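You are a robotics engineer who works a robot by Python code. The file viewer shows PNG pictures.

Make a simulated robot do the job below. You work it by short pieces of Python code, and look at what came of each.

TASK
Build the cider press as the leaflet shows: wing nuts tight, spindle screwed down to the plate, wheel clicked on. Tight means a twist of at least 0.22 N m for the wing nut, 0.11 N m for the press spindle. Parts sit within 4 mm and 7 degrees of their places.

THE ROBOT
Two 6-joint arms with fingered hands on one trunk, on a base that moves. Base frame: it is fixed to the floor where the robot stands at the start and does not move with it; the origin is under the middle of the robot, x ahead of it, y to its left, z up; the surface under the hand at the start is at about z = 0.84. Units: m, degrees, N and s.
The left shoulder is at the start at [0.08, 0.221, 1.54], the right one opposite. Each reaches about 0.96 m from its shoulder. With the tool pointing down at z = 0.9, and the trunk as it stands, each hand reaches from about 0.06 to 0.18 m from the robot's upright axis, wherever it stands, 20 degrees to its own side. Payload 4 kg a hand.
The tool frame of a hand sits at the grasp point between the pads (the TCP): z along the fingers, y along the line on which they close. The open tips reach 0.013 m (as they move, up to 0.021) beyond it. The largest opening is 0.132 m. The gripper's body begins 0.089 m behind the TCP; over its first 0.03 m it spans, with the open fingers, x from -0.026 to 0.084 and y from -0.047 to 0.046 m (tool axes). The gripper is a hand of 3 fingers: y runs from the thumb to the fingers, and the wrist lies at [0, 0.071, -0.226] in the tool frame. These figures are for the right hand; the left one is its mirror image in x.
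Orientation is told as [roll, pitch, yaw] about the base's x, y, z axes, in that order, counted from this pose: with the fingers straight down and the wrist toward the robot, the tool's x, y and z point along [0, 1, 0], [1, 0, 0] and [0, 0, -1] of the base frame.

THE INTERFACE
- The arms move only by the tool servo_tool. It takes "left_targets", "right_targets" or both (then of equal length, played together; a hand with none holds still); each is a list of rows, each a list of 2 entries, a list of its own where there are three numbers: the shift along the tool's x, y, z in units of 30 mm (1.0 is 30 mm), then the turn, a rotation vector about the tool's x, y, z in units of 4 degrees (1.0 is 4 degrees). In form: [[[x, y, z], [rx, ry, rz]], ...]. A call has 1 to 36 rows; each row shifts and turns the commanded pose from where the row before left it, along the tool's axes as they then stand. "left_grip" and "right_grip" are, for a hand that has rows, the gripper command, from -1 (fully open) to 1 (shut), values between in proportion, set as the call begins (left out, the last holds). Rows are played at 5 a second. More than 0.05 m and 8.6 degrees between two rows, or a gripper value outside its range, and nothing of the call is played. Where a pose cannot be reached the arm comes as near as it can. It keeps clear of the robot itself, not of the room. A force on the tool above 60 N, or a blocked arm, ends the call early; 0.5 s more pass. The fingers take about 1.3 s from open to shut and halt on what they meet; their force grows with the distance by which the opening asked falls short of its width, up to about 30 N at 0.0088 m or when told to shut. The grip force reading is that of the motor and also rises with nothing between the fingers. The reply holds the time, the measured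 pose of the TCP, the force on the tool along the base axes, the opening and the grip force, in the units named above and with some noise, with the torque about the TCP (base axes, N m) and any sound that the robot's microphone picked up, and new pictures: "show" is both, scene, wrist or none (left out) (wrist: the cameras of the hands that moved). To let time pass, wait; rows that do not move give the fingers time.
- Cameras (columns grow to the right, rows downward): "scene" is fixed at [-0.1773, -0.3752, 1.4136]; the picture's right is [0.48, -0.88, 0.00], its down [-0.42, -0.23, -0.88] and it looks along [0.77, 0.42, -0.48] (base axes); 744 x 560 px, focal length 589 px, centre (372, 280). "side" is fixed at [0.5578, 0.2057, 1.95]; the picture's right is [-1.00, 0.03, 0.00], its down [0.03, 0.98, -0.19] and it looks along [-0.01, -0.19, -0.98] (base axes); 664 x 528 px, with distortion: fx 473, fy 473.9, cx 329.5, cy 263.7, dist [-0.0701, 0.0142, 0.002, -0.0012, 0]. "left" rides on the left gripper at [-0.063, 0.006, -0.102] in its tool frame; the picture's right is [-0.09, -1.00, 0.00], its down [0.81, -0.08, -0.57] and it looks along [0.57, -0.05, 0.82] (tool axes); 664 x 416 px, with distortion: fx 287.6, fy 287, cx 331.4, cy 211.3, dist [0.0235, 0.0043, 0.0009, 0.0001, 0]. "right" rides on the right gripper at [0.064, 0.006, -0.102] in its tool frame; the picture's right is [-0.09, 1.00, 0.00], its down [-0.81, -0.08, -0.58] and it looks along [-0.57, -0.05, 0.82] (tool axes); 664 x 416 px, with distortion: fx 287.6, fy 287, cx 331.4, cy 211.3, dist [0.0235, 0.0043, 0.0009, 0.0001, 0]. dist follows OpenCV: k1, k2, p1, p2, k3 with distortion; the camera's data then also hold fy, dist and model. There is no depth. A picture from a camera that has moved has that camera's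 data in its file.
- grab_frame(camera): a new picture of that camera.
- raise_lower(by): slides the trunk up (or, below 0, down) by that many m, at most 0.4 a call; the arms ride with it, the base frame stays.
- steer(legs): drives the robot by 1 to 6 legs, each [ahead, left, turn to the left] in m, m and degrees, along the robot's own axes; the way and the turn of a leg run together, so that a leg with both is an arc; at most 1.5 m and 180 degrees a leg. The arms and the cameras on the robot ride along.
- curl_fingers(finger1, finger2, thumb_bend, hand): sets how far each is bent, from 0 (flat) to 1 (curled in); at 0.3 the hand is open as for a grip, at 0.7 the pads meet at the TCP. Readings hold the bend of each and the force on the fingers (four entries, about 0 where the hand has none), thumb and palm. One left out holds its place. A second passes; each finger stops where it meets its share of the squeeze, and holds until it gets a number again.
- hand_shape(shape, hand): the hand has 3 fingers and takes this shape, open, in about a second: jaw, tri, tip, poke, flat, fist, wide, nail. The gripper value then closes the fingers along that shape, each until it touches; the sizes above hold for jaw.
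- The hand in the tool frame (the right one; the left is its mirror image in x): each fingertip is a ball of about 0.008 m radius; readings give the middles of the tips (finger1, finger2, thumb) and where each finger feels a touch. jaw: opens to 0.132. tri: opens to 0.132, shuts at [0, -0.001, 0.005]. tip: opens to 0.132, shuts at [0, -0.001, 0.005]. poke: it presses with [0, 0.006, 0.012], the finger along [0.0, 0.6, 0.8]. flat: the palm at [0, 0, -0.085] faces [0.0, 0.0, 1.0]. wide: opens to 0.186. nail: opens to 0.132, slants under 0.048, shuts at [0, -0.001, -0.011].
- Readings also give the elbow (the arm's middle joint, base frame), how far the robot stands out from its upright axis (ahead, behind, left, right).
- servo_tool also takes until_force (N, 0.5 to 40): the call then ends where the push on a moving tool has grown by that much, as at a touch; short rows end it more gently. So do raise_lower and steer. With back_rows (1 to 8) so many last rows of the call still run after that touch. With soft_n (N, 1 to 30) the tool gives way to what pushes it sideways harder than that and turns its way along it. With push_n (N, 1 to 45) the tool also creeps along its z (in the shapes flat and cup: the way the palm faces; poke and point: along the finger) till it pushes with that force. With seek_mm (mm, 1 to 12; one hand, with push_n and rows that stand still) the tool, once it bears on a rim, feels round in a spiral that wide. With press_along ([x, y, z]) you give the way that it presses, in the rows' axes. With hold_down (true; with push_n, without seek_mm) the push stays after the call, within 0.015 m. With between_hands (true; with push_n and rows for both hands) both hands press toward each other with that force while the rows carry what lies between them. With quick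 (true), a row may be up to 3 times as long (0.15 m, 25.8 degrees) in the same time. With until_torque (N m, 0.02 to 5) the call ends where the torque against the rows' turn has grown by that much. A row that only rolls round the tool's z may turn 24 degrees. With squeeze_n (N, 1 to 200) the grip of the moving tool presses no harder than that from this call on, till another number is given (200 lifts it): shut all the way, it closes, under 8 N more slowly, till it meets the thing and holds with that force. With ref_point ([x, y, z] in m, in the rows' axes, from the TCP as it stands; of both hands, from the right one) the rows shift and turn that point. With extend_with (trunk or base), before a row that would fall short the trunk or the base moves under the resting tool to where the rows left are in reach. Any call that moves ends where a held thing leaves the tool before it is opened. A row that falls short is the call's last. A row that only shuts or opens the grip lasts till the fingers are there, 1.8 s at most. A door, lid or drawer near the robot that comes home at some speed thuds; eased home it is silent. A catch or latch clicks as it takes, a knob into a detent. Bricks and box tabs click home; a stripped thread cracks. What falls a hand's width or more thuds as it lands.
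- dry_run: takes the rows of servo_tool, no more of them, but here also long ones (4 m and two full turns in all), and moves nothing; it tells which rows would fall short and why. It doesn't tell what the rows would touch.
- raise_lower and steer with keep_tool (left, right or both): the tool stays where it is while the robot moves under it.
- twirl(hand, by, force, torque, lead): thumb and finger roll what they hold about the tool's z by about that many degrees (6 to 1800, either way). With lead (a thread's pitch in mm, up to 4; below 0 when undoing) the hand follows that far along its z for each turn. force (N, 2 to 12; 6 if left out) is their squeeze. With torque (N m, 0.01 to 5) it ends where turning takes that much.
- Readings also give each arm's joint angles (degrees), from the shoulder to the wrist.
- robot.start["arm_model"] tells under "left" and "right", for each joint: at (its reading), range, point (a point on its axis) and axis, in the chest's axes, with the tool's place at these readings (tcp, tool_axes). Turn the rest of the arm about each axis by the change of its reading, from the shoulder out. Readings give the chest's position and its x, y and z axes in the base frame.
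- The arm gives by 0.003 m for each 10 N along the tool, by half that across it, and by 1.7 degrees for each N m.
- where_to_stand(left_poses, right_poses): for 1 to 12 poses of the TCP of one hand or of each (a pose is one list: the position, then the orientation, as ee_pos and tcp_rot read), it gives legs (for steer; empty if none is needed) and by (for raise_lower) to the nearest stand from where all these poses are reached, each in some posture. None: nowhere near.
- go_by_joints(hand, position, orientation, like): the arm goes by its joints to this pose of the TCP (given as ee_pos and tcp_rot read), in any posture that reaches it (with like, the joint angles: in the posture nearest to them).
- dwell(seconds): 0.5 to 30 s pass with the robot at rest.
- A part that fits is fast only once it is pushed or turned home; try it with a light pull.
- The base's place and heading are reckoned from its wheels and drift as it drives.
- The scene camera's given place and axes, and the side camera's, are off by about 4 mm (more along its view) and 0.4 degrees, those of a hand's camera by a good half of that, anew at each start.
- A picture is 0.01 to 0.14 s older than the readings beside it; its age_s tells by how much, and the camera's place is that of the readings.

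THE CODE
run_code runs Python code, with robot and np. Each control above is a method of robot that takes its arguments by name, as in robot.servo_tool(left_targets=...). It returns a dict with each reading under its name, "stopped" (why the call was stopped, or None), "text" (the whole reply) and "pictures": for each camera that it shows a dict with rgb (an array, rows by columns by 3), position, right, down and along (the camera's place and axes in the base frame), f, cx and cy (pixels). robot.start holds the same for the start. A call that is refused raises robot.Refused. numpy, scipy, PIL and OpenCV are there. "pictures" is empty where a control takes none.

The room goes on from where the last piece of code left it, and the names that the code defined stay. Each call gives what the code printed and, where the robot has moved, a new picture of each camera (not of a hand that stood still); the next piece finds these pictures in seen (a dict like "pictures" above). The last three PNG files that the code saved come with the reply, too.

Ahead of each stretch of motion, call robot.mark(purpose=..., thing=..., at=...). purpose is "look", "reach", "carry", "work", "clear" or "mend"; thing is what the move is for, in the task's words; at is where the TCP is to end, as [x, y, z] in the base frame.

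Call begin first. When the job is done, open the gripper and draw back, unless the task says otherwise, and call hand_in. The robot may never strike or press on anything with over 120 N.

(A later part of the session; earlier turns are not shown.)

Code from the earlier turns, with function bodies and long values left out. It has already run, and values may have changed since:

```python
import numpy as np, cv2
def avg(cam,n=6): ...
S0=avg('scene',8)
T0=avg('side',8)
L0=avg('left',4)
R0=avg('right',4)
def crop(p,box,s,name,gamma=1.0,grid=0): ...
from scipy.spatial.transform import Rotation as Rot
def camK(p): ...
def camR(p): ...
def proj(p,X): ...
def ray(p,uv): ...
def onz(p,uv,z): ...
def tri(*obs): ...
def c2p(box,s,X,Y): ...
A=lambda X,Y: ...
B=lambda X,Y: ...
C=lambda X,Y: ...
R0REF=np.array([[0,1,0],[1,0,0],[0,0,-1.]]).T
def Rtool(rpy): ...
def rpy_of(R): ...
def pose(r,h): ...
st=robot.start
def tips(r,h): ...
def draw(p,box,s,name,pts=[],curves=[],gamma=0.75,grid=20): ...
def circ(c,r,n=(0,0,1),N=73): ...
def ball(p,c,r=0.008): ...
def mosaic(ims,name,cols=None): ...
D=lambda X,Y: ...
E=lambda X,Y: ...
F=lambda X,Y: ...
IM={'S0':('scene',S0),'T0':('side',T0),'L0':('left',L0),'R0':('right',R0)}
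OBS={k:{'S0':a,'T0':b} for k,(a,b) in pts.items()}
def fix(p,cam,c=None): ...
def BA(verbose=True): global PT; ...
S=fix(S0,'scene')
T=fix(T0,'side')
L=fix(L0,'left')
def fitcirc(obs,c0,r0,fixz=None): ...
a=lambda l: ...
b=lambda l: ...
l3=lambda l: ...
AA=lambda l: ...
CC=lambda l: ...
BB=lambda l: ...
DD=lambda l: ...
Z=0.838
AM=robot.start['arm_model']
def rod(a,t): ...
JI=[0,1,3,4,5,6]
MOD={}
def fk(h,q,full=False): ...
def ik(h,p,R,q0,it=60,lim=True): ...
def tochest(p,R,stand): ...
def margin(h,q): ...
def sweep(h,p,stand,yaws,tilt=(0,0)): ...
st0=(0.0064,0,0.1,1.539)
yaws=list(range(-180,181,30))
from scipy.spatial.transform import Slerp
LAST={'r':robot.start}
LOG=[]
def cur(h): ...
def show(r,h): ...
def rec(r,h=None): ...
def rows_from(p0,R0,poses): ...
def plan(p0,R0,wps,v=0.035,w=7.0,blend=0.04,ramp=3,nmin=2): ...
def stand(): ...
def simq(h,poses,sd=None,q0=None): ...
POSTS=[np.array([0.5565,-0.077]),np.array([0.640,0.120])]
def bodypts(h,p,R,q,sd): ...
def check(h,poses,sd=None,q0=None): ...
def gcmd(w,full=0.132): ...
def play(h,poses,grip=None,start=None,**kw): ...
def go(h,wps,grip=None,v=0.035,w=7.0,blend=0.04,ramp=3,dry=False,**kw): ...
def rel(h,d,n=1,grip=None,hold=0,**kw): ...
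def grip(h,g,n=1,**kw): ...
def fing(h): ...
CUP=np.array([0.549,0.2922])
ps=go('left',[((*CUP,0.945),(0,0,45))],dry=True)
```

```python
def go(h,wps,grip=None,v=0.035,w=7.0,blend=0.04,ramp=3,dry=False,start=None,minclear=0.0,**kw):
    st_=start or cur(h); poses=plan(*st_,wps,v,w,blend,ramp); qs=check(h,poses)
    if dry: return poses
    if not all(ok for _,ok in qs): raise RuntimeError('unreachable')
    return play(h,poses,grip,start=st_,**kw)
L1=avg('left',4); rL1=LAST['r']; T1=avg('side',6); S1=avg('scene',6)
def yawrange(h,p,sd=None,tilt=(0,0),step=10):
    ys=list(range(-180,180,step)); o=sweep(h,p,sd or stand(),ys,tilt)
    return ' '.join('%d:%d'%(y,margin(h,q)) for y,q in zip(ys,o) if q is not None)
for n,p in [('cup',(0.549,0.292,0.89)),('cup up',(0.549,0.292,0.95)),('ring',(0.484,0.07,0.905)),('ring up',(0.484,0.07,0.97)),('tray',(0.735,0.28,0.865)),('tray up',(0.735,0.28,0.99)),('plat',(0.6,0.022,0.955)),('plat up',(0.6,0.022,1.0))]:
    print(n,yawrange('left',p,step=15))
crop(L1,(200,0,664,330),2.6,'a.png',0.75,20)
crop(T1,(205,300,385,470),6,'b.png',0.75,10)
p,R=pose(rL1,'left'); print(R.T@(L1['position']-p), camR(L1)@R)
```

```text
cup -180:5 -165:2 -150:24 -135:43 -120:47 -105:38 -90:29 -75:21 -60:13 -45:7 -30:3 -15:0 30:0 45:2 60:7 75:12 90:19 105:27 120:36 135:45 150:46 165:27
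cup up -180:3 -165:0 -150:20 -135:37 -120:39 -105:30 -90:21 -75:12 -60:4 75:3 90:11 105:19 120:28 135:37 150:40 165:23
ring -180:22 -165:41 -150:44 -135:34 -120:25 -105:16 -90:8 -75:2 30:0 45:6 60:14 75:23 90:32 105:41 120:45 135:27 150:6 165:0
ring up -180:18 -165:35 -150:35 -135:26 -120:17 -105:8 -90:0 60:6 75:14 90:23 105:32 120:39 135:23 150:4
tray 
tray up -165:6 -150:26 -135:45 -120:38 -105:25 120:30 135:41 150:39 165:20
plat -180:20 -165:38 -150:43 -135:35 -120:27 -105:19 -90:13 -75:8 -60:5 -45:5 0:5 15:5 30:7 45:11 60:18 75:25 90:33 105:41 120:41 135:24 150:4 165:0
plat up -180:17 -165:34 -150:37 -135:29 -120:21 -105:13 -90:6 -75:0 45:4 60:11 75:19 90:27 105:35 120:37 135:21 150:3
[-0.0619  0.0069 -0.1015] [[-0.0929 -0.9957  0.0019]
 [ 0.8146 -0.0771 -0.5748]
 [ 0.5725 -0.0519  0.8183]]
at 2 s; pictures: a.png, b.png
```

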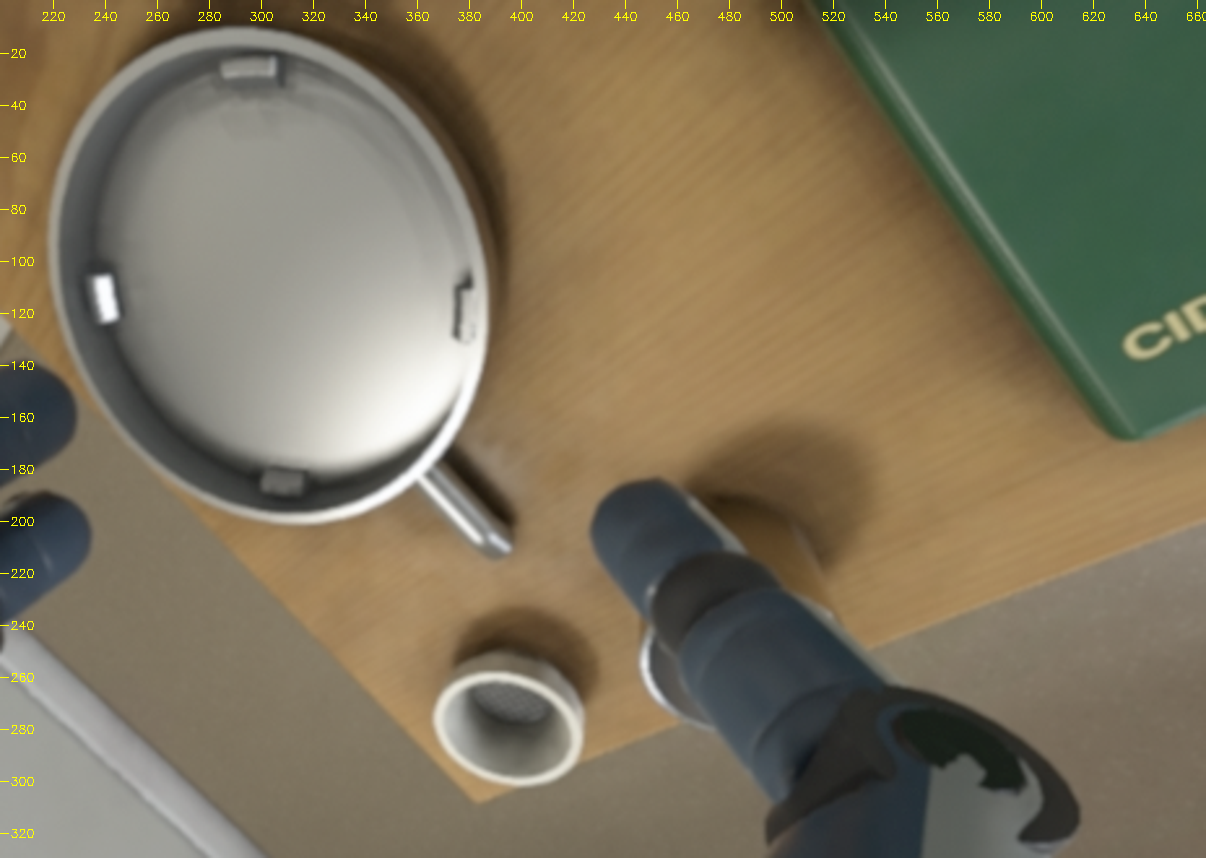

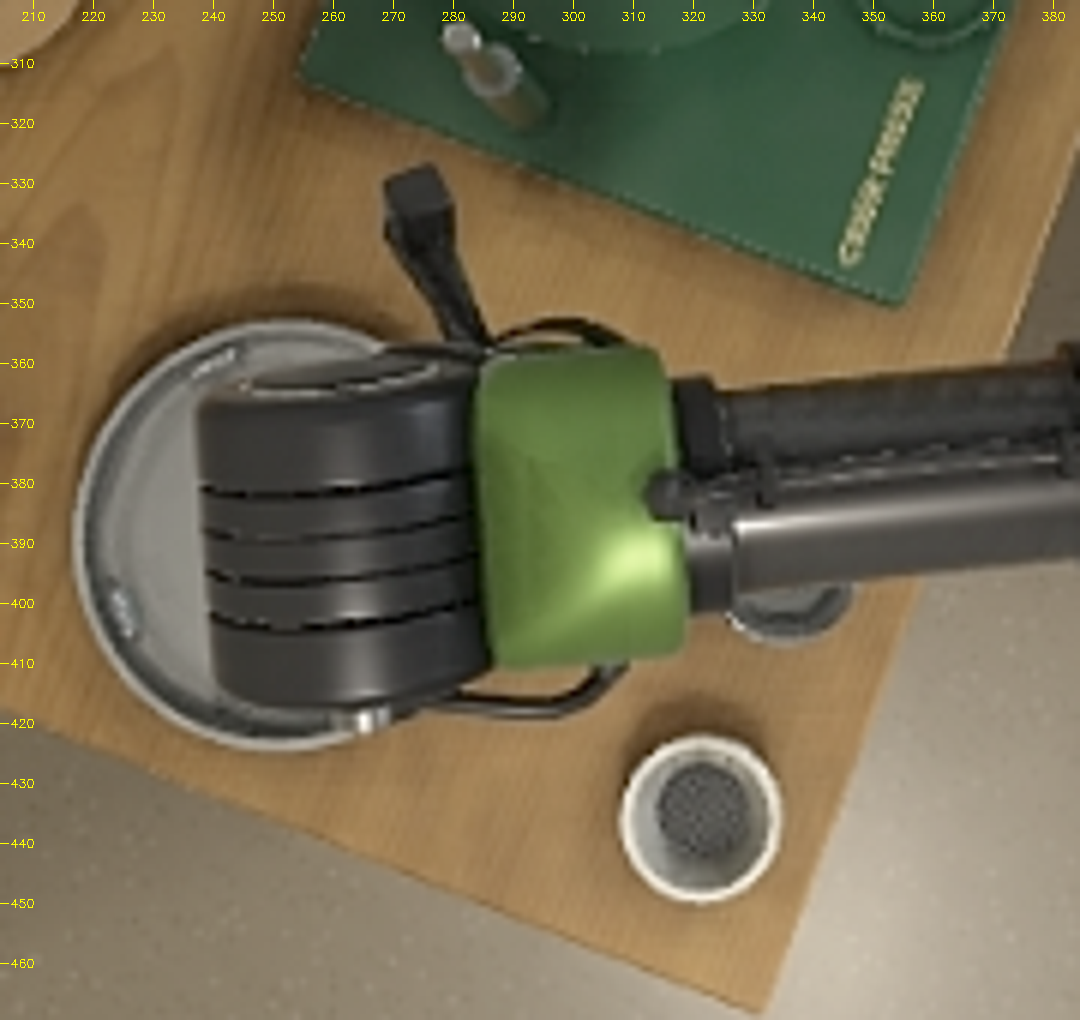

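```python
G=lambda X,Y:c2p((200,0),2.6,X,Y); H=lambda X,Y:c2p((205,300),6,X,Y)
IM['L1']=('left',L1)
OBS['sieve top']['L1']=G(508,728); OBS['table corner']['L1']=G(478,803); OBS['table corner']['T0']=H(762,1016)
OBS['base FL']={'S0':A(340,686),'T0':H(903,303),'L1':G(1143,432)}
OBS['lugA']={'S0':a([(842,160)])[0],'T0':b([(143,222)])[0],'L0':l3([(176,391)])[0],'L1':G(104,298)}
OBS['lugB']={'T0':b([(428,325)])[0],'L0':l3([(394,556)])[0],'L1':G(283,479)}
OBS['lugC']={'T0':H(215,364),'L0':l3([(319,153)])[0],'L1':G(249,68)}
OBS['spout tip']={'T0':b([(700,256)])[0],'L1':G(503,549)}
BA(False)
for k in ['sieve top','table corner','base FL','lugA','lugB','lugC','spout tip','ring','cup top','postR top','postL top']: print(k,PT[k],[(i,(proj(fix(IM[i][1],IM[i][0]),PT[k])[0]-u).round(1).tolist()) for i,u in OBS[k].items()])
S=fix(S0,'scene');T=fix(T0,'side');L=fix(L0,'left');Lb=fix(L1,'left')
GG=lambda l:[G(*q) for q in l]; HH=lambda l:[H(*q) for q in l]
print('tray',fitcirc([(S,a([(539,232),(800,105),(790,337),(620,142),(620,308),(1000,143),(980,297)])),(T,b([(84,150),(320,388),(140,302),(500,316),(555,235)])+HH([(280,318),(140,378)])),(L,l3([(121,340),(360,114),(645,375),(410,609),(200,540),(180,190),(550,195),(560,550)])),(Lb,GG([(49,245),(245,27),(490,300),(300,524),(130,440),(110,85),(410,125)]))],(0.735,0.275,0.865),0.08))
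print('cup',fitcirc([(S,a([(246,385),(460,366),(340,428),(360,322),(280,421),(430,333),(420,411)])),(T,b([(823,172),(1008,168),(915,264),(915,73),(850,238),(982,236)])),(L,l3([(963,770),(1120,675),(1020,848),(1140,884),(1020,697)])),(Lb,GG([(639,665),(680,718)]))],(0.5495,0.2917,0.897),0.03))
print('sieve',fitcirc([(S,a([(76,345),(289,325),(185,284),(170,386),(110,300),(110,378)])),(T,b([(722,466),(913,466),(818,367),(818,564),(750,397),(886,535)])),(Lb,GG([(433,718),(584,735),(495,670),(520,786)]))],(0.5824,0.3831,0.869),0.03))
print('ring',fitcirc([(S,AA([(488,775),(660,775),(573,726),(573,822)])),(T,CC([(823,430),(929,430),(876,377),(876,483)]))],(0.484,0.07,0.865),0.035))
ps=go('left',[((0.575,0.28,0.975),(0,-8,80)),((*CUP,0.945),(0,0,100))],dry=True)
```

```text
scene [ 2.0361 -4.058   1.6893] [-0.0733 -0.1389 -0.003 ]
side [-0.4613 -0.5447  1.2205] [ 0.3669  0.0096 -0.126 ]
left [ 0.3918 -0.4211  0.7598] [-0.218  -0.0334 -0.067 ]
right [-1.7277 -2.1804 -0.9087] [-0.1653  0.0458  0.2207]
sieve top [0.5826 0.3843 0.8686] [('S0', [0.3, 0.2]), ('T0', [0.1, 0.1]), ('L1', [-0.1, 0.4])]
table corner [0.5628 0.4606 0.8371] [('S0', [-1.0, -0.8]), ('T0', [0.0, -0.3]), ('L1', [0.1, -1.7])]
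base FL [0.5007 0.2016 0.8575] [('S0', [0.3, 0.1]), ('T0', [-0.1, 0.2]), ('L1', [0.1, 0.3])]
lugA [0.7967 0.3055 0.8516] [('S0', [0.0, 0.2]), ('T0', [0.6, 0.2]), ('L0', [-0.3, 0.3]), ('L1', [-0.3, -0.5])]
lugB [0.7075 0.3398 0.8514] [('T0', [-0.4, -0.0]), ('L0', [0.0, 0.2]), ('L1', [0.6, 0.0])]
lugC [0.7607 0.2151 0.856 ] [('T0', [0.5, -0.0]), ('L0', [-1.2, -0.3]), ('L1', [0.4, 0.2])]
spout tip [0.6199 0.3215 0.8519] [('T0', [-0.5, 0.2]), ('L1', [0.7, 0.1])]
ring [0.484  0.0709 0.8644] [('S0', [-0.0, 0.0]), ('T0', [-0.0, -0.0])]
cup top [0.5495 0.2927 0.8968] [('S0', [-0.2, 0.0]), ('T0', [-0.1, -0.1])]
postR top [ 0.5567 -0.0765  1.1176] [('S0', [-0.3, -0.0]), ('T0', [-0.1, -0.5])]
postL top [0.6406 0.1206 1.1181] [('S0', [-0.1, 0.1]), ('T0', [0.2, -0.1])]
tray (array([0.7349, 0.2793, 0.866 , 0.078 ]), np.float64(1.2))
cup (array([0.5492, 0.2929, 0.897 , 0.0282]), np.float64(0.54))
sieve (array([0.5831, 0.3844, 0.8698, 0.0297]), np.float64(0.27))
ring (array([0.4843, 0.0705, 0.8656, 0.0348]), np.float64(0.2))
rows 16 unreach [0, 1, 2, 3, 4] min margin 0 post clear 0.032 q end [ 17.  15.  79.  40. -97.  87.]
at 2 s; pictures: none, as the robot has not moved
```

```python
CUP=np.array([0.5493,0.2929])
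robot.mark(purpose='reach',thing='cup',at=[*CUP,0.890])
r=go('left',[((0.635,0.26,0.98),(4,-20,45)),((0.575,0.283,0.965),(0,-6,85)),((*CUP,0.935),(0,0,100))],grip=gcmd(0.085)); fing('left')
L2=avg('left',3); Lc=fix(L2,'left')
draw(Lc,(0,0,664,416),1.8,'a.png',[],[circ((*CUP,0.897),0.0282),circ((0.583,0.3844,0.87),0.0297)]);
```

```text
rows 16 unreach [0] min margin 0 post clear 0.031 q end [ 17.  15.  77.  40. -96.  86.]
Traceback (most recent call last):
  File "code12", line 4, in <module>
    r=go('left',[((0.635,0.26,0.98),(4,-20,45)),((0.575,0.283,0.965),(0,-6,85)),((*CUP,0.935),(0,0,100))],grip=gcmd(0.085)); fing('left')
  File "code10", line 5, in go
    if not all(ok for _,ok in qs): raise RuntimeError('unreachable')
                                   ^^^^^^^^^^^^^^^^^^^^^^^^^^^^^^^^^
RuntimeError: unreachable
at 2 s; pictures: none, as the robot has not moved
```

```python
def go(h,wps,grip=None,v=0.035,w=7.0,blend=0.04,ramp=3,dry=False,start=None,skip=0,**kw):
    st_=start or cur(h); poses=plan(*st_,wps,v,w,blend,ramp); qs=check(h,poses)
    if dry: return poses
    if not all(ok for _,ok in qs[skip:]): raise RuntimeError('unreachable')
    return play(h,poses,grip,start=st_,**kw)
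r=go('left',[((0.635,0.26,0.98),(4,-20,45)),((0.575,0.283,0.965),(0,-6,85)),((*CUP,0.935),(0,0,100))],grip=gcmd(0.085),skip=1); fing('left')
L2=avg('left',3); Lc=fix(L2,'left')
draw(Lc,(0,0,664,416),1.8,'a.png',[],[circ((*CUP,0.897),0.0282),circ((0.583,0.3844,0.87),0.0297)]);
```

```text
rows 16 unreach [0] min margin 0 post clear 0.031 q end [ 17.  15.  77.  40. -96.  86.]
t=5.8 stopped: None | pos [0.5477 0.2931 0.9346] rot [-0.1, 0.0, 100.5] F [-0.9, 0.4, -0.1] M [0.0, -0.03, 0.0] w 0.0857 gf 0.1
    left joints allow a turn about the tool's z of: [30.0, -80.0]
tips [[-0.0124, 0.0498, 0.0059], [0.0117, 0.0501, 0.0057], [0.0003, -0.0511, 0.0042]] ff [0.1, 0.1, 0.0, 0.0, 0.0, 0.0] q [17.4, 14.3, 0.0, 78.1, 39.9, -96.1, 86.0] chest [0.0067, 0.0014, 1.5403]
at 6 s; pictures: scene, left, side, a.png
```

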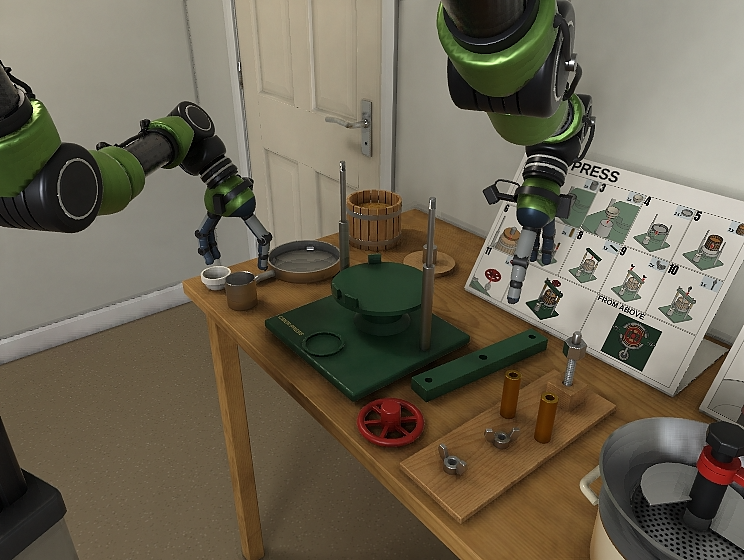

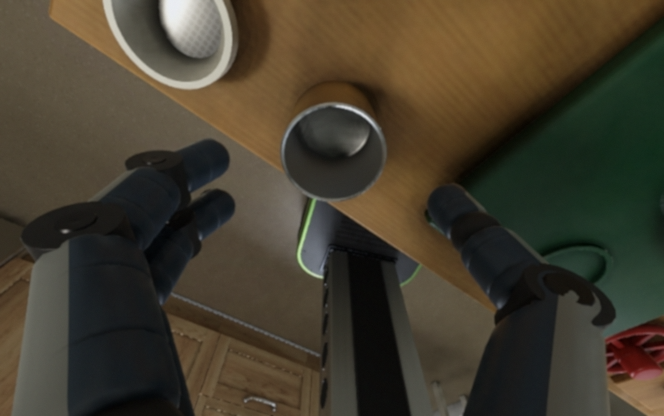

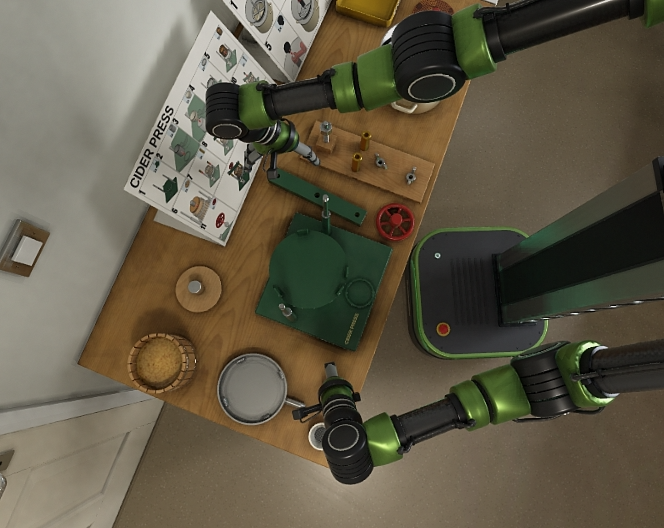

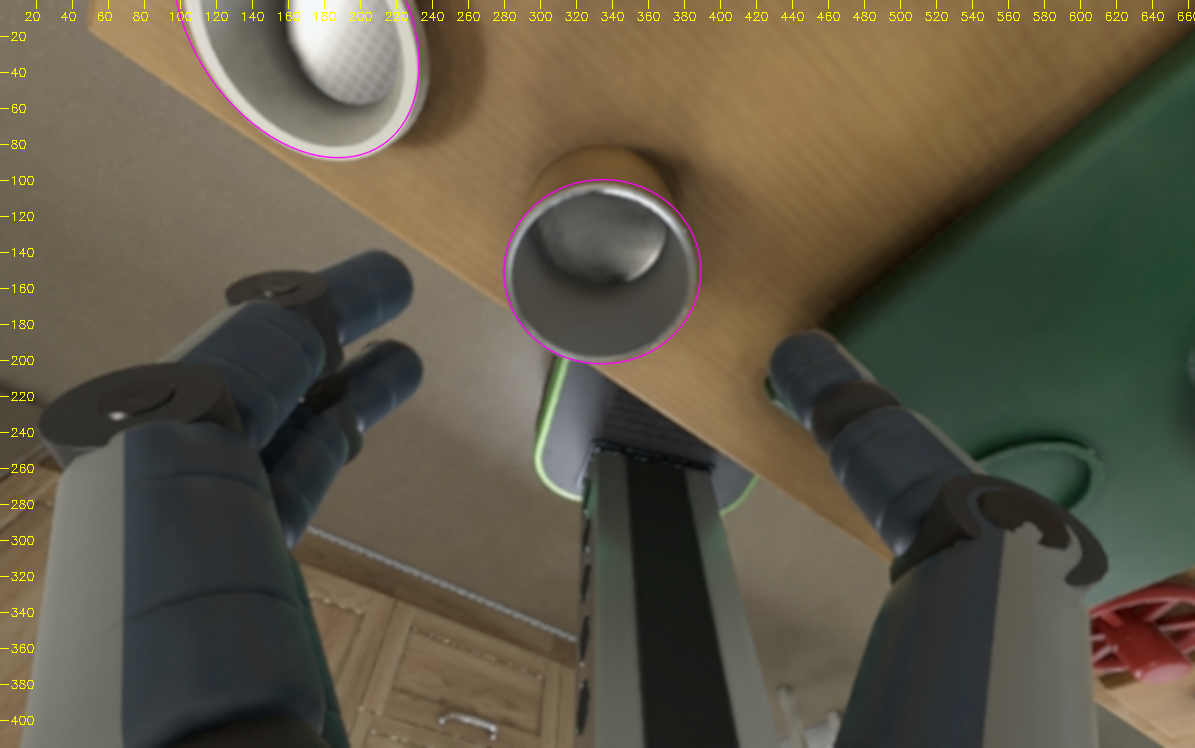

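```python
MS={'left':[],'right':[]}
def sample(h,r=None,c=None):
    r=r or LAST['r']; c=c or robot.grab_frame(camera=h)['pictures'][h]; p,R=pose(r,h)
    MS[h].append((R.T@(c['position']-p),camR(c)@R)); return c
sample('left',st,L0);sample('left',rL1,L1);sample('left',None,L2);sample('right',st,R0);sample('right')
r=go('left',[((*CUP,0.885),(0,0,100))],v=0.025,ramp=2); sample('left');sample('right')
r=grip('left',1,squeeze_n=12); fing('left'); sample('left');sample('right')
for h in MS:
    for m in MS[h]: print(h,m[0],rpy_of(m[1]@MS[h][0][1].T@R0REF))
```

```text
rows 4 unreach [] min margin 20 post clear 0.146 q end [ 17.  16.  66.  40. -89.  80.]
t=7.0 stopped: None | pos [0.5502 0.292  0.887 ] rot [0.0, 0.0, 99.9] F [-0.2, 0.1, -0.2] M [0.02, 0.0, 0.01] w 0.0857 gf 0.1
    left joints allow a turn about the tool's z of: [260.0, -80.0]
t=9.3 stopped: None | pos [0.5501 0.292  0.8867] rot [0.0, 0.0, 99.9] F [-0.5, 0.1, 0.4] M [0.03, -0.01, 0.01] w 0.0485 gf 12.2
    left joints allow a turn about the tool's z of: [260.0, -80.0]
tips [[-0.0119, 0.0321, 0.0054], [0.0117, 0.0328, 0.0042], [-0.0004, -0.0321, 0.0045]] ff [5.5, 5.9, 0.0, 0.0, 11.2, 0.0] q [17.2, 16.1, 0.0, 67.4, 39.6, -89.5, 80.1] chest [0.0067, 0.0015, 1.5403]
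left [-0.0621  0.0057 -0.1025] [0. 0. 0.]
left [-0.0619  0.0069 -0.1015] [0.0578 0.0587 0.1598]
left [-0.0631  0.007  -0.1021] [0.1345 0.035  0.0802]
left [-0.0626  0.006  -0.1007] [0.1131 0.0593 0.1647]
left [-0.0627  0.0059 -0.1007] [0.0945 0.0646 0.1626]
right [ 0.0626  0.0075 -0.1026] [0. 0. 0.]
right [ 0.0626  0.0074 -0.1027] [ 0.0175 -0.0152 -0.0088]
right [ 0.0638  0.0067 -0.1022] [ 0.0171 -0.018  -0.0116]
right [ 0.0638  0.0067 -0.1021] [ 0.0191 -0.0152 -0.0091]
at 9 s; pictures: scene, left, side
```

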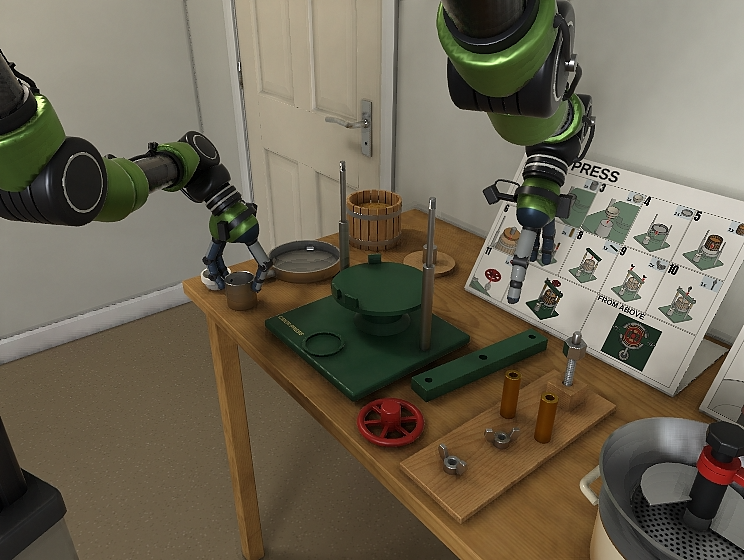

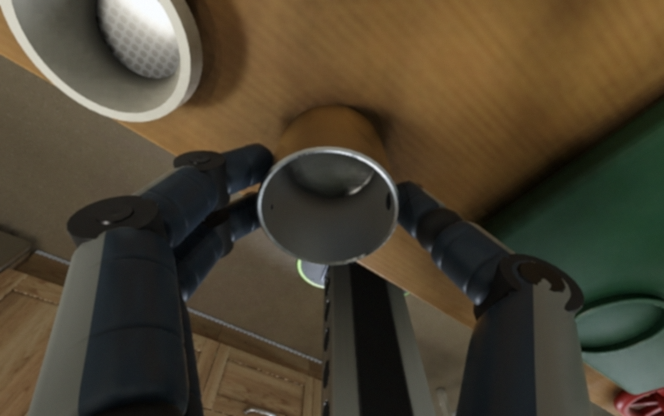

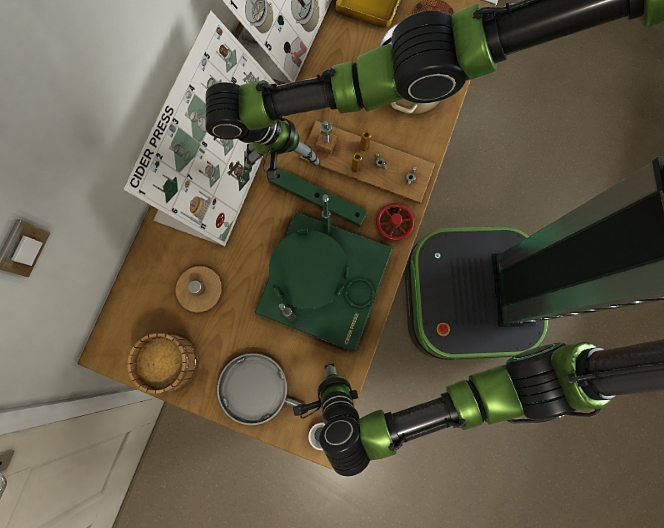

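```python
NOM={'left':np.array([-0.063,0.006,-0.102]),'right':np.array([0.064,0.006,-0.102])}
def mount(h):
    t=np.mean([m[0] for m in MS[h]],0); t=np.clip(t,NOM[h]-0.0004,NOM[h]+0.0004)
    U,_,Vt=np.linalg.svd(np.mean([m[1] for m in MS[h]],0)); return t,U@Vt
def campose(h,c):
    t,M=mount(h); R=camR(c).T@M; return np.array(c['position'])-R@t,R
CACHE={}
def cur(h):
    key=(h,len(LOG))
    if key not in CACHE: CACHE[key]=sample(h)
    return campose(h,CACHE[key])
def where(h): p,R=cur(h); print(h,'cam-pose',p,rpy_of(R).round(2)); return p,R
def held_center(h):
    t=np.array(LAST['r'][h+'_fingertips'])[:,:2]; A_=2*(t[1:]-t[0]); b_=(t[1:]**2).sum(1)-(t[0]**2).sum(); c=np.linalg.solve(A_,b_); return c,np.linalg.norm(t[0]-c)
print(held_center('left')); where('left')
RING=np.array([0.4843,0.0705])
Rp=Rtool((0,0,70)); tgt=np.r_[RING,0.921]-Rp@np.array([0,0.0013,0])
robot.mark(purpose='carry',thing='cup',at=[tgt[0],tgt[1],0.904])
r=go('left',[((*CUP,0.94),(0,0,98)),((tgt[0],tgt[1]+0.002,0.942),(0,0,71)),(tgt,(0,0,70))],blend=0.03); fing('left'); p,R=where('left')
L3=avg('left',3); S3=avg('scene',6); cc=p+R@np.array([0,0.0013,0])
cur_=[circ((*RING,0.8656),0.0348),circ((*RING,0.8656),0.030),circ(cc+[0,0,0.0113],0.0275),circ(cc-[0,0,0.045],0.0275)]
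draw(fix(L3,'left'),(182,20,482,280),4,'a.png',[],cur_);
draw(fix(S3,'scene'),(280,280,370,370),10,'b.png',[],cur_,gamma=0.6);crop(S3,(280,280,370,370),10,'c.png',0.6)
```

```text
(array([0.0008, 0.0012]), np.float64(0.03337200146567277))
left cam-pose [0.5502 0.2917 0.8858] [ 0.02 -0.04 99.92]
rows 12 unreach [] min margin 15 post clear 0.043 q end [-11.   8.  83.  40. -97.  84.]
t=12.2 stopped: None | pos [0.4826 0.0705 0.9228] rot [0.2, -0.1, 69.9] F [-1.8, -0.7, -1.0] M [0.02, -0.03, -0.03] w 0.0484 gf 12.2
    left joints allow a turn about the tool's z of: [30.0, -80.0]
tips [[-0.0119, 0.0321, 0.0054], [0.0117, 0.0328, 0.0042], [-0.0004, -0.0321, 0.0045]] ff [6.3, 6.3, 0.1, 0.1, 11.5, 0.0] q [-11.4, 8.0, 0.0, 84.3, 39.7, -97.4, 84.8] chest [0.0054, 0.0006, 1.5415]
left cam-pose [0.4834 0.0693 0.9226] [ 0.22 -0.03 69.88]
at 12 s; pictures: scene, left, side, a.png, b.png, c.png
```

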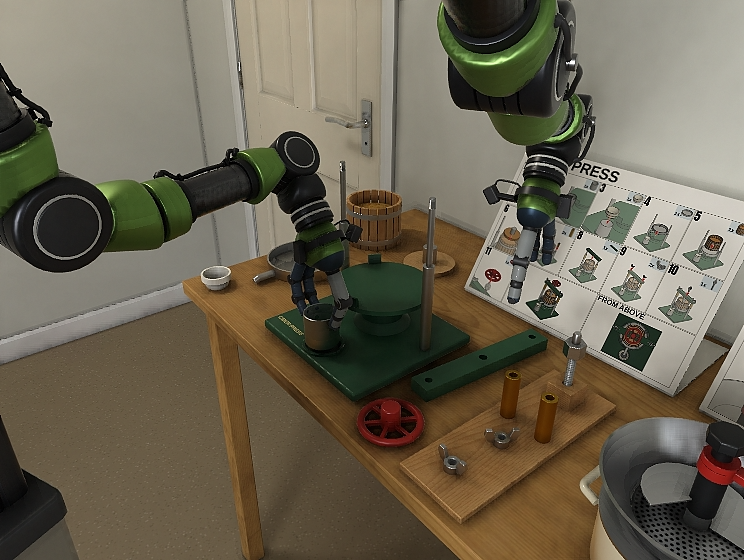

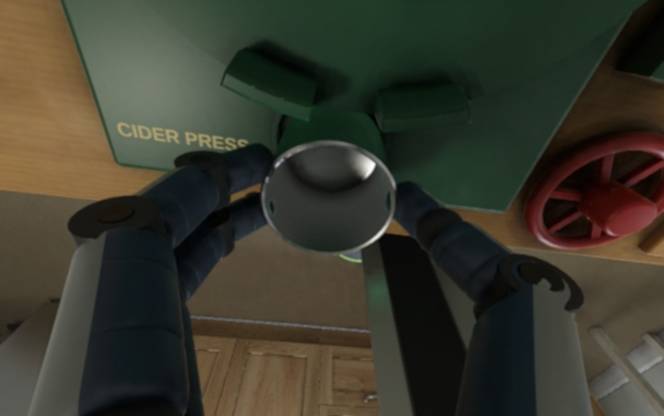

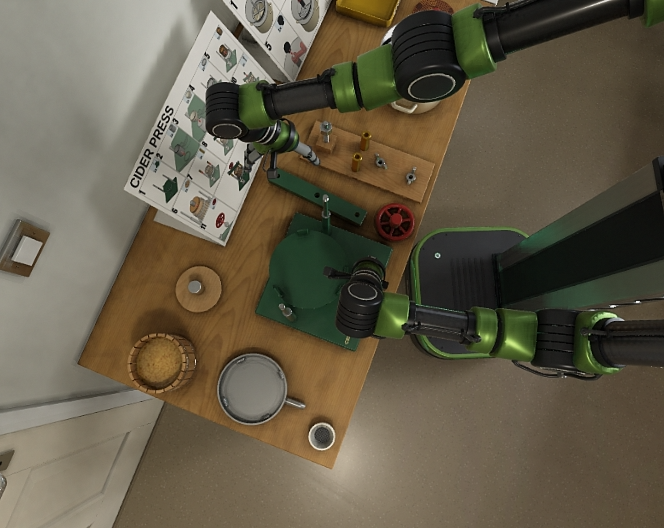

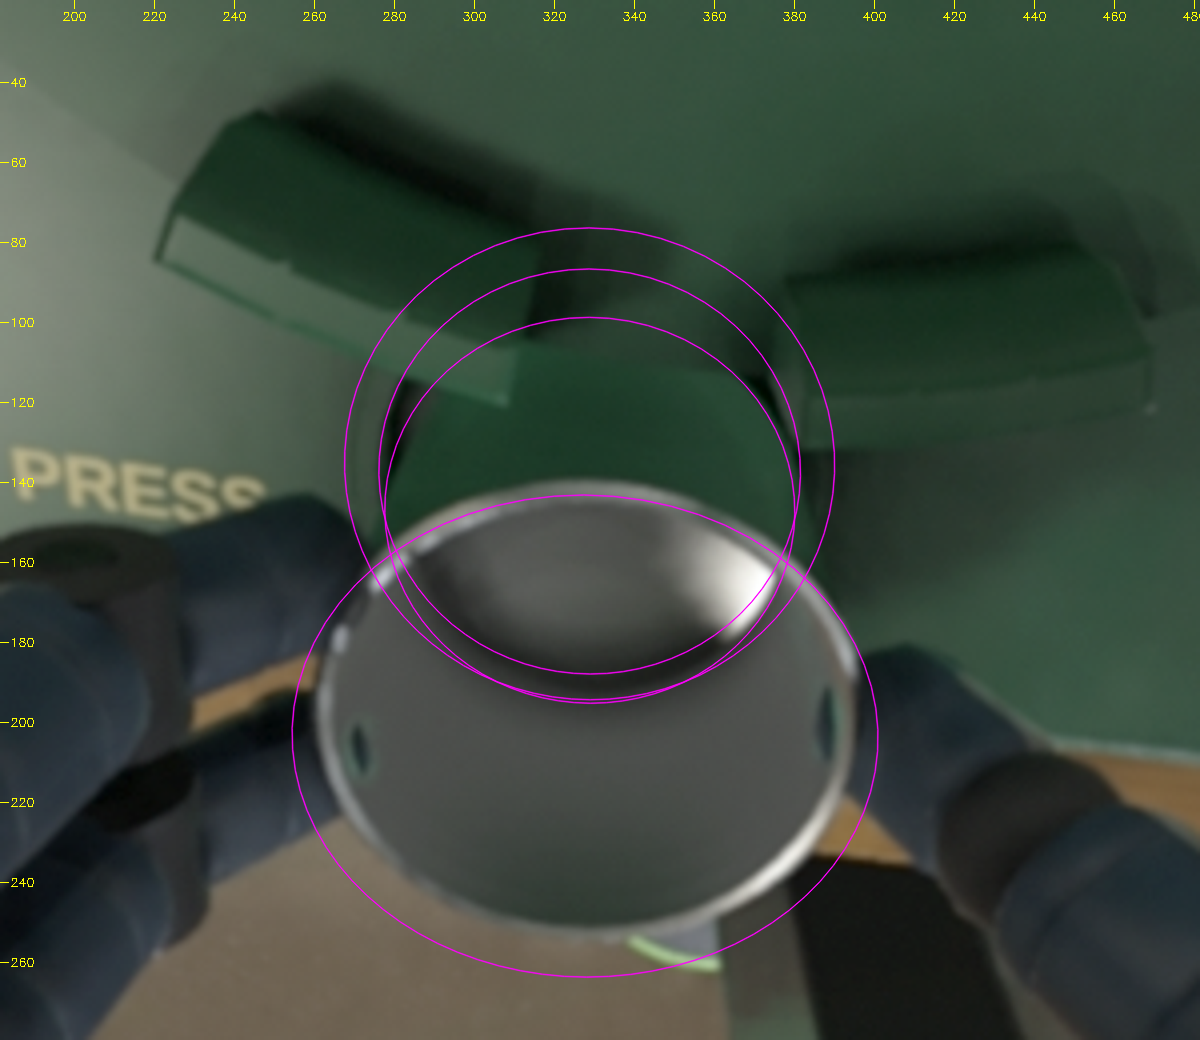

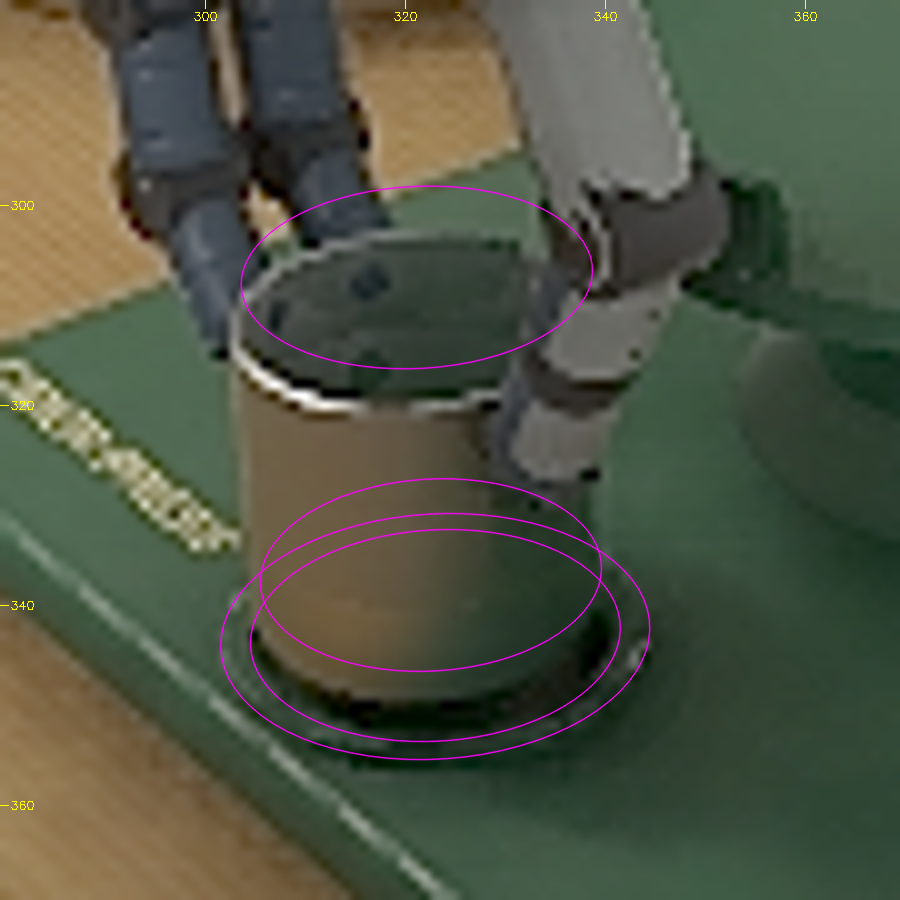

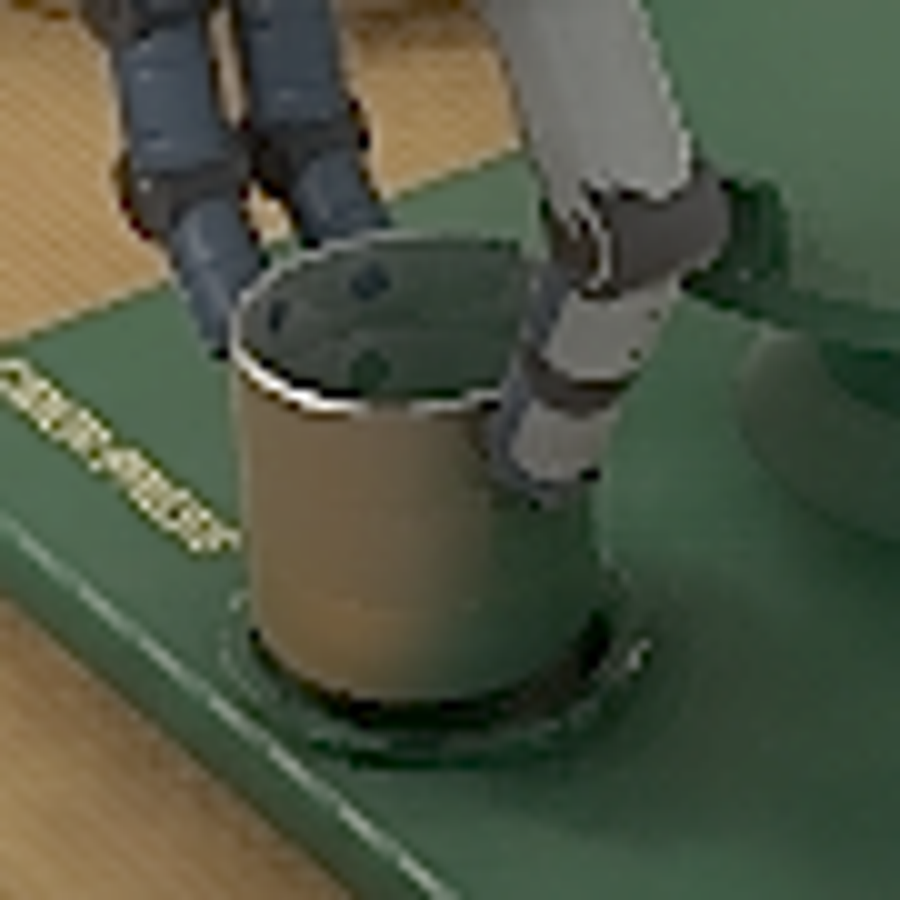

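```python
def cv(box,s,l): return [c2p(box,s,*q) for q in l]
Lc=fix(L3,'left'); Sc=fix(S3,'scene')
print(fitcirc([(Lc,cv((182,20),4,[(315,700),(590,479),(858,700),(590,938),(385,565),(790,565),(780,880),(400,870)])),(Sc,cv((280,280),10,[(229,330),(400,230),(390,415),(280,262),(290,396),(500,238)]))],cc,0.028))
print(fitcirc([(Lc,cv((182,20),4,[(315,700),(590,479),(858,700),(590,938),(385,565),(790,565),(780,880),(400,870)]))],cc,0.028,0.926))
print(cc)
```

```text
(array([0.4819, 0.0707, 0.9263, 0.0273]), np.float64(0.72))
(array([0.4817, 0.0707, 0.926 , 0.0273]), np.float64(0.82))
[0.4838 0.0705 0.9226]
at 12 s; pictures: none, as the robot has not moved
```

```python
def relrows(h,ds,grip=None,**kw):
    R=cur(h)[1]; a={h+'_targets':[[(R.T@np.array(d,float)/0.03).tolist(),[0,0,0]] for d in ds]}
    if grip is not None: a[h+'_grip']=grip
    return rec(robot.servo_tool(**a,**kw),h)
r=relrows('left',[(0.002,-0.0002,-0.001)]+[(0,0,-0.003)]*5,until_force=3); where('left'); fing('left')
S4=avg('scene',4); crop(S4,(280,280,370,370),10,'c.png',0.6)
```

```text
t=13.9 stopped: stopped in row 6 (left hand): the force on the tool changed by as much as was asked; the commanded pose now lies on the row's line, as far along as the tool got | pos [0.4854 0.0708 0.9144] rot [0.2, 0.0, 70.0] F [0.2, 0.2, 0.1] M [0.02, -0.02, 0.01] w 0.0482 gf 12.3
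    left joints allow a turn about the tool's z of: [30.0, -80.0] / stopped in row 6 (left hand): the force on the tool changed by as much as was asked; the commanded pose now lies on the row's line, as far along as the tool got
left cam-pose [0.4857 0.0703 0.9139] [ 0.23 -0.03 69.93]
tips [[-0.0119, 0.0321, 0.0054], [0.0117, 0.0328, 0.0042], [-0.0004, -0.0321, 0.0045]] ff [6.5, 6.7, 0.0, 0.1, 12.1, 0.0] q [-11.2, 8.5, 0.0, 82.1, 39.6, -96.1, 83.6] chest [0.0054, 0.0005, 1.5415]
at 14 s; pictures: scene, left, side, c.png
```

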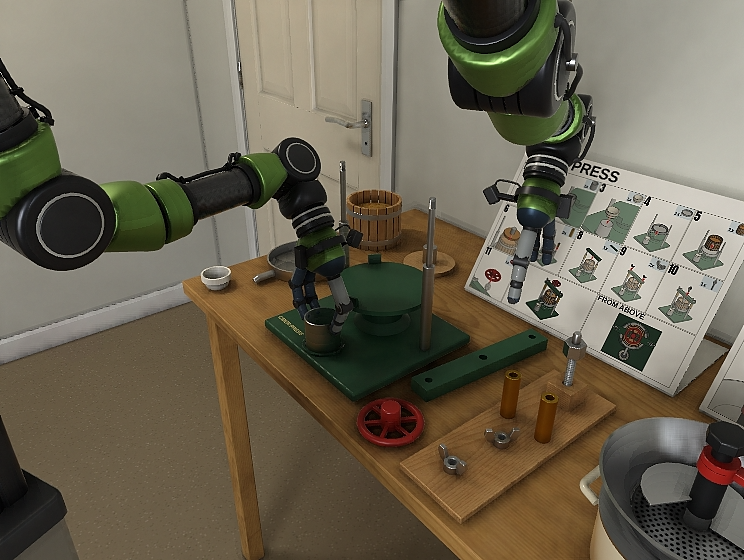

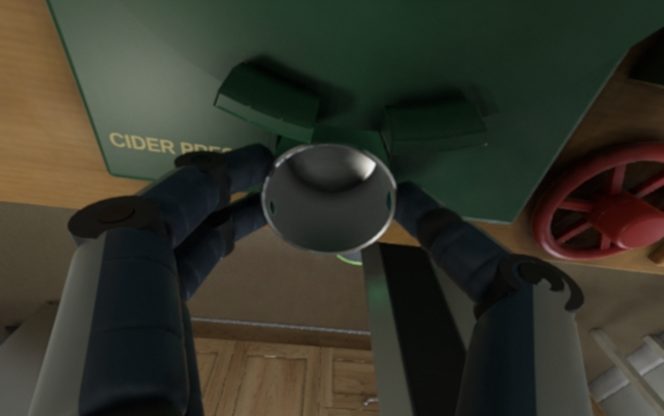

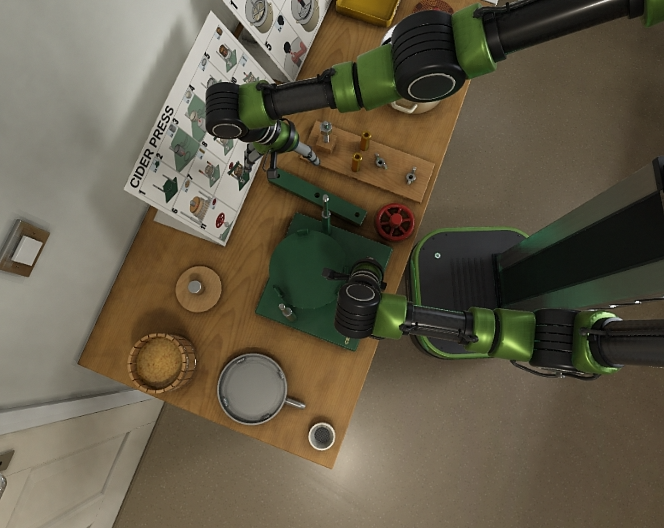

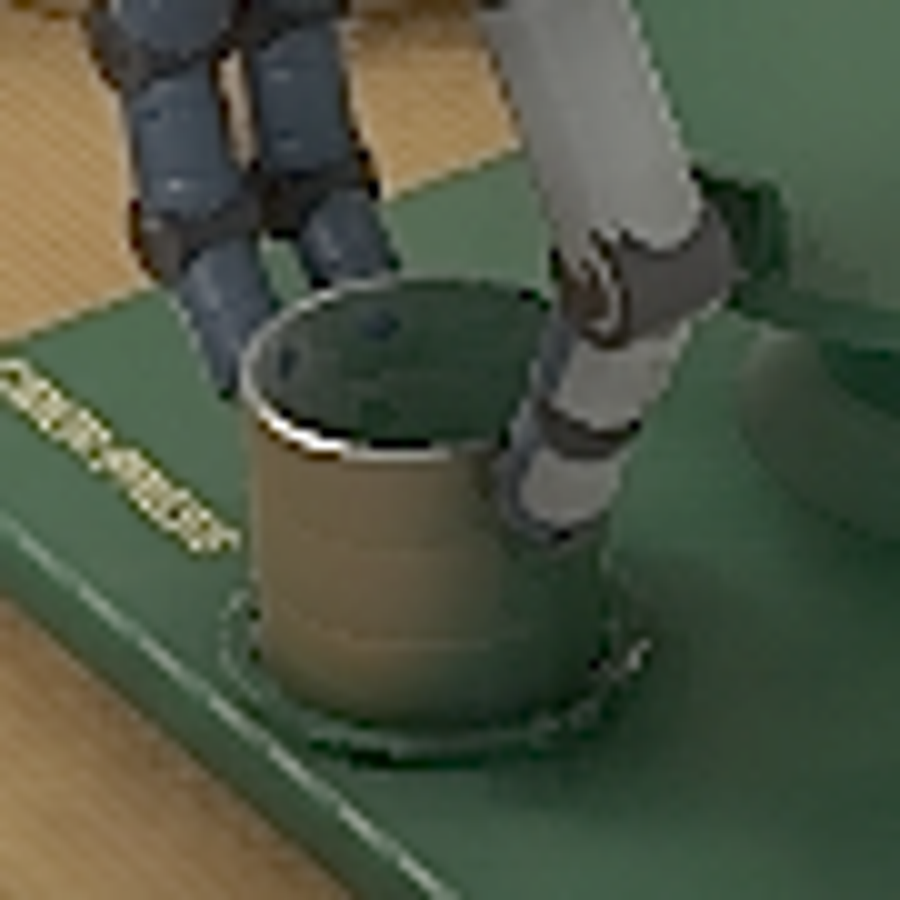

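```python
SV=np.array([0.583,0.3843])
p,R=cur('left')
robot.mark(purpose='clear',thing='cup',at=[p[0],p[1],0.955])
r=grip('left',gcmd(0.088))
robot.mark(purpose='reach',thing='sieve',at=[*SV,0.866])
r=go('left',[((p[0],p[1],0.962),(0,0,71)),((0.52,0.26,0.96),(0,0,88)),((SV[0],SV[1],0.935),(0,0,100)),((*SV,0.905),(0,0,100))],blend=0.03); where('left')
L5=avg('left',3); S5=avg('scene',6); T5=avg('side',6)
draw(fix(L5,'left'),(182,20,482,280),4,'a.png',[],[circ((*SV,0.870),0.0297),circ((*SV,0.858),0.0297)]);
draw(fix(S5,'scene'),(280,280,370,370),10,'b.png',[],[circ((*RING,0.9165),0.0273)],gamma=0.6);
draw(fix(T5,'side'),(335,268,385,318),16,'c.png',[],[circ((*RING,0.9165),0.0273)],gamma=0.6);
```

```text
t=15.2 stopped: None | pos [0.4851 0.0708 0.9144] rot [0.2, 0.0, 70.0] F [-0.6, -0.1, 0.6] M [0.0, 0.0, 0.0] w 0.0871 gf 0.1
    left joints allow a turn about the tool's z of: [30.0, -80.0]
rows 15 unreach [] min margin 10 post clear 0.048 q end [ 25.  29.  50.  38. -91.  71.]
t=18.8 stopped: None | pos [0.5833 0.3846 0.9039] rot [-0.3, 0.1, 99.9] F [0.1, -0.3, 0.6] M [0.01, 0.0, 0.01] w 0.0874 gf 0.0
    left joints allow a turn about the tool's z of: [60.0, -90.0]
left cam-pose [0.5839 0.3843 0.9031] [-0.35  0.21 99.94]
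at 19 s; pictures: scene, left, side, a.png, b.png, c.png
```

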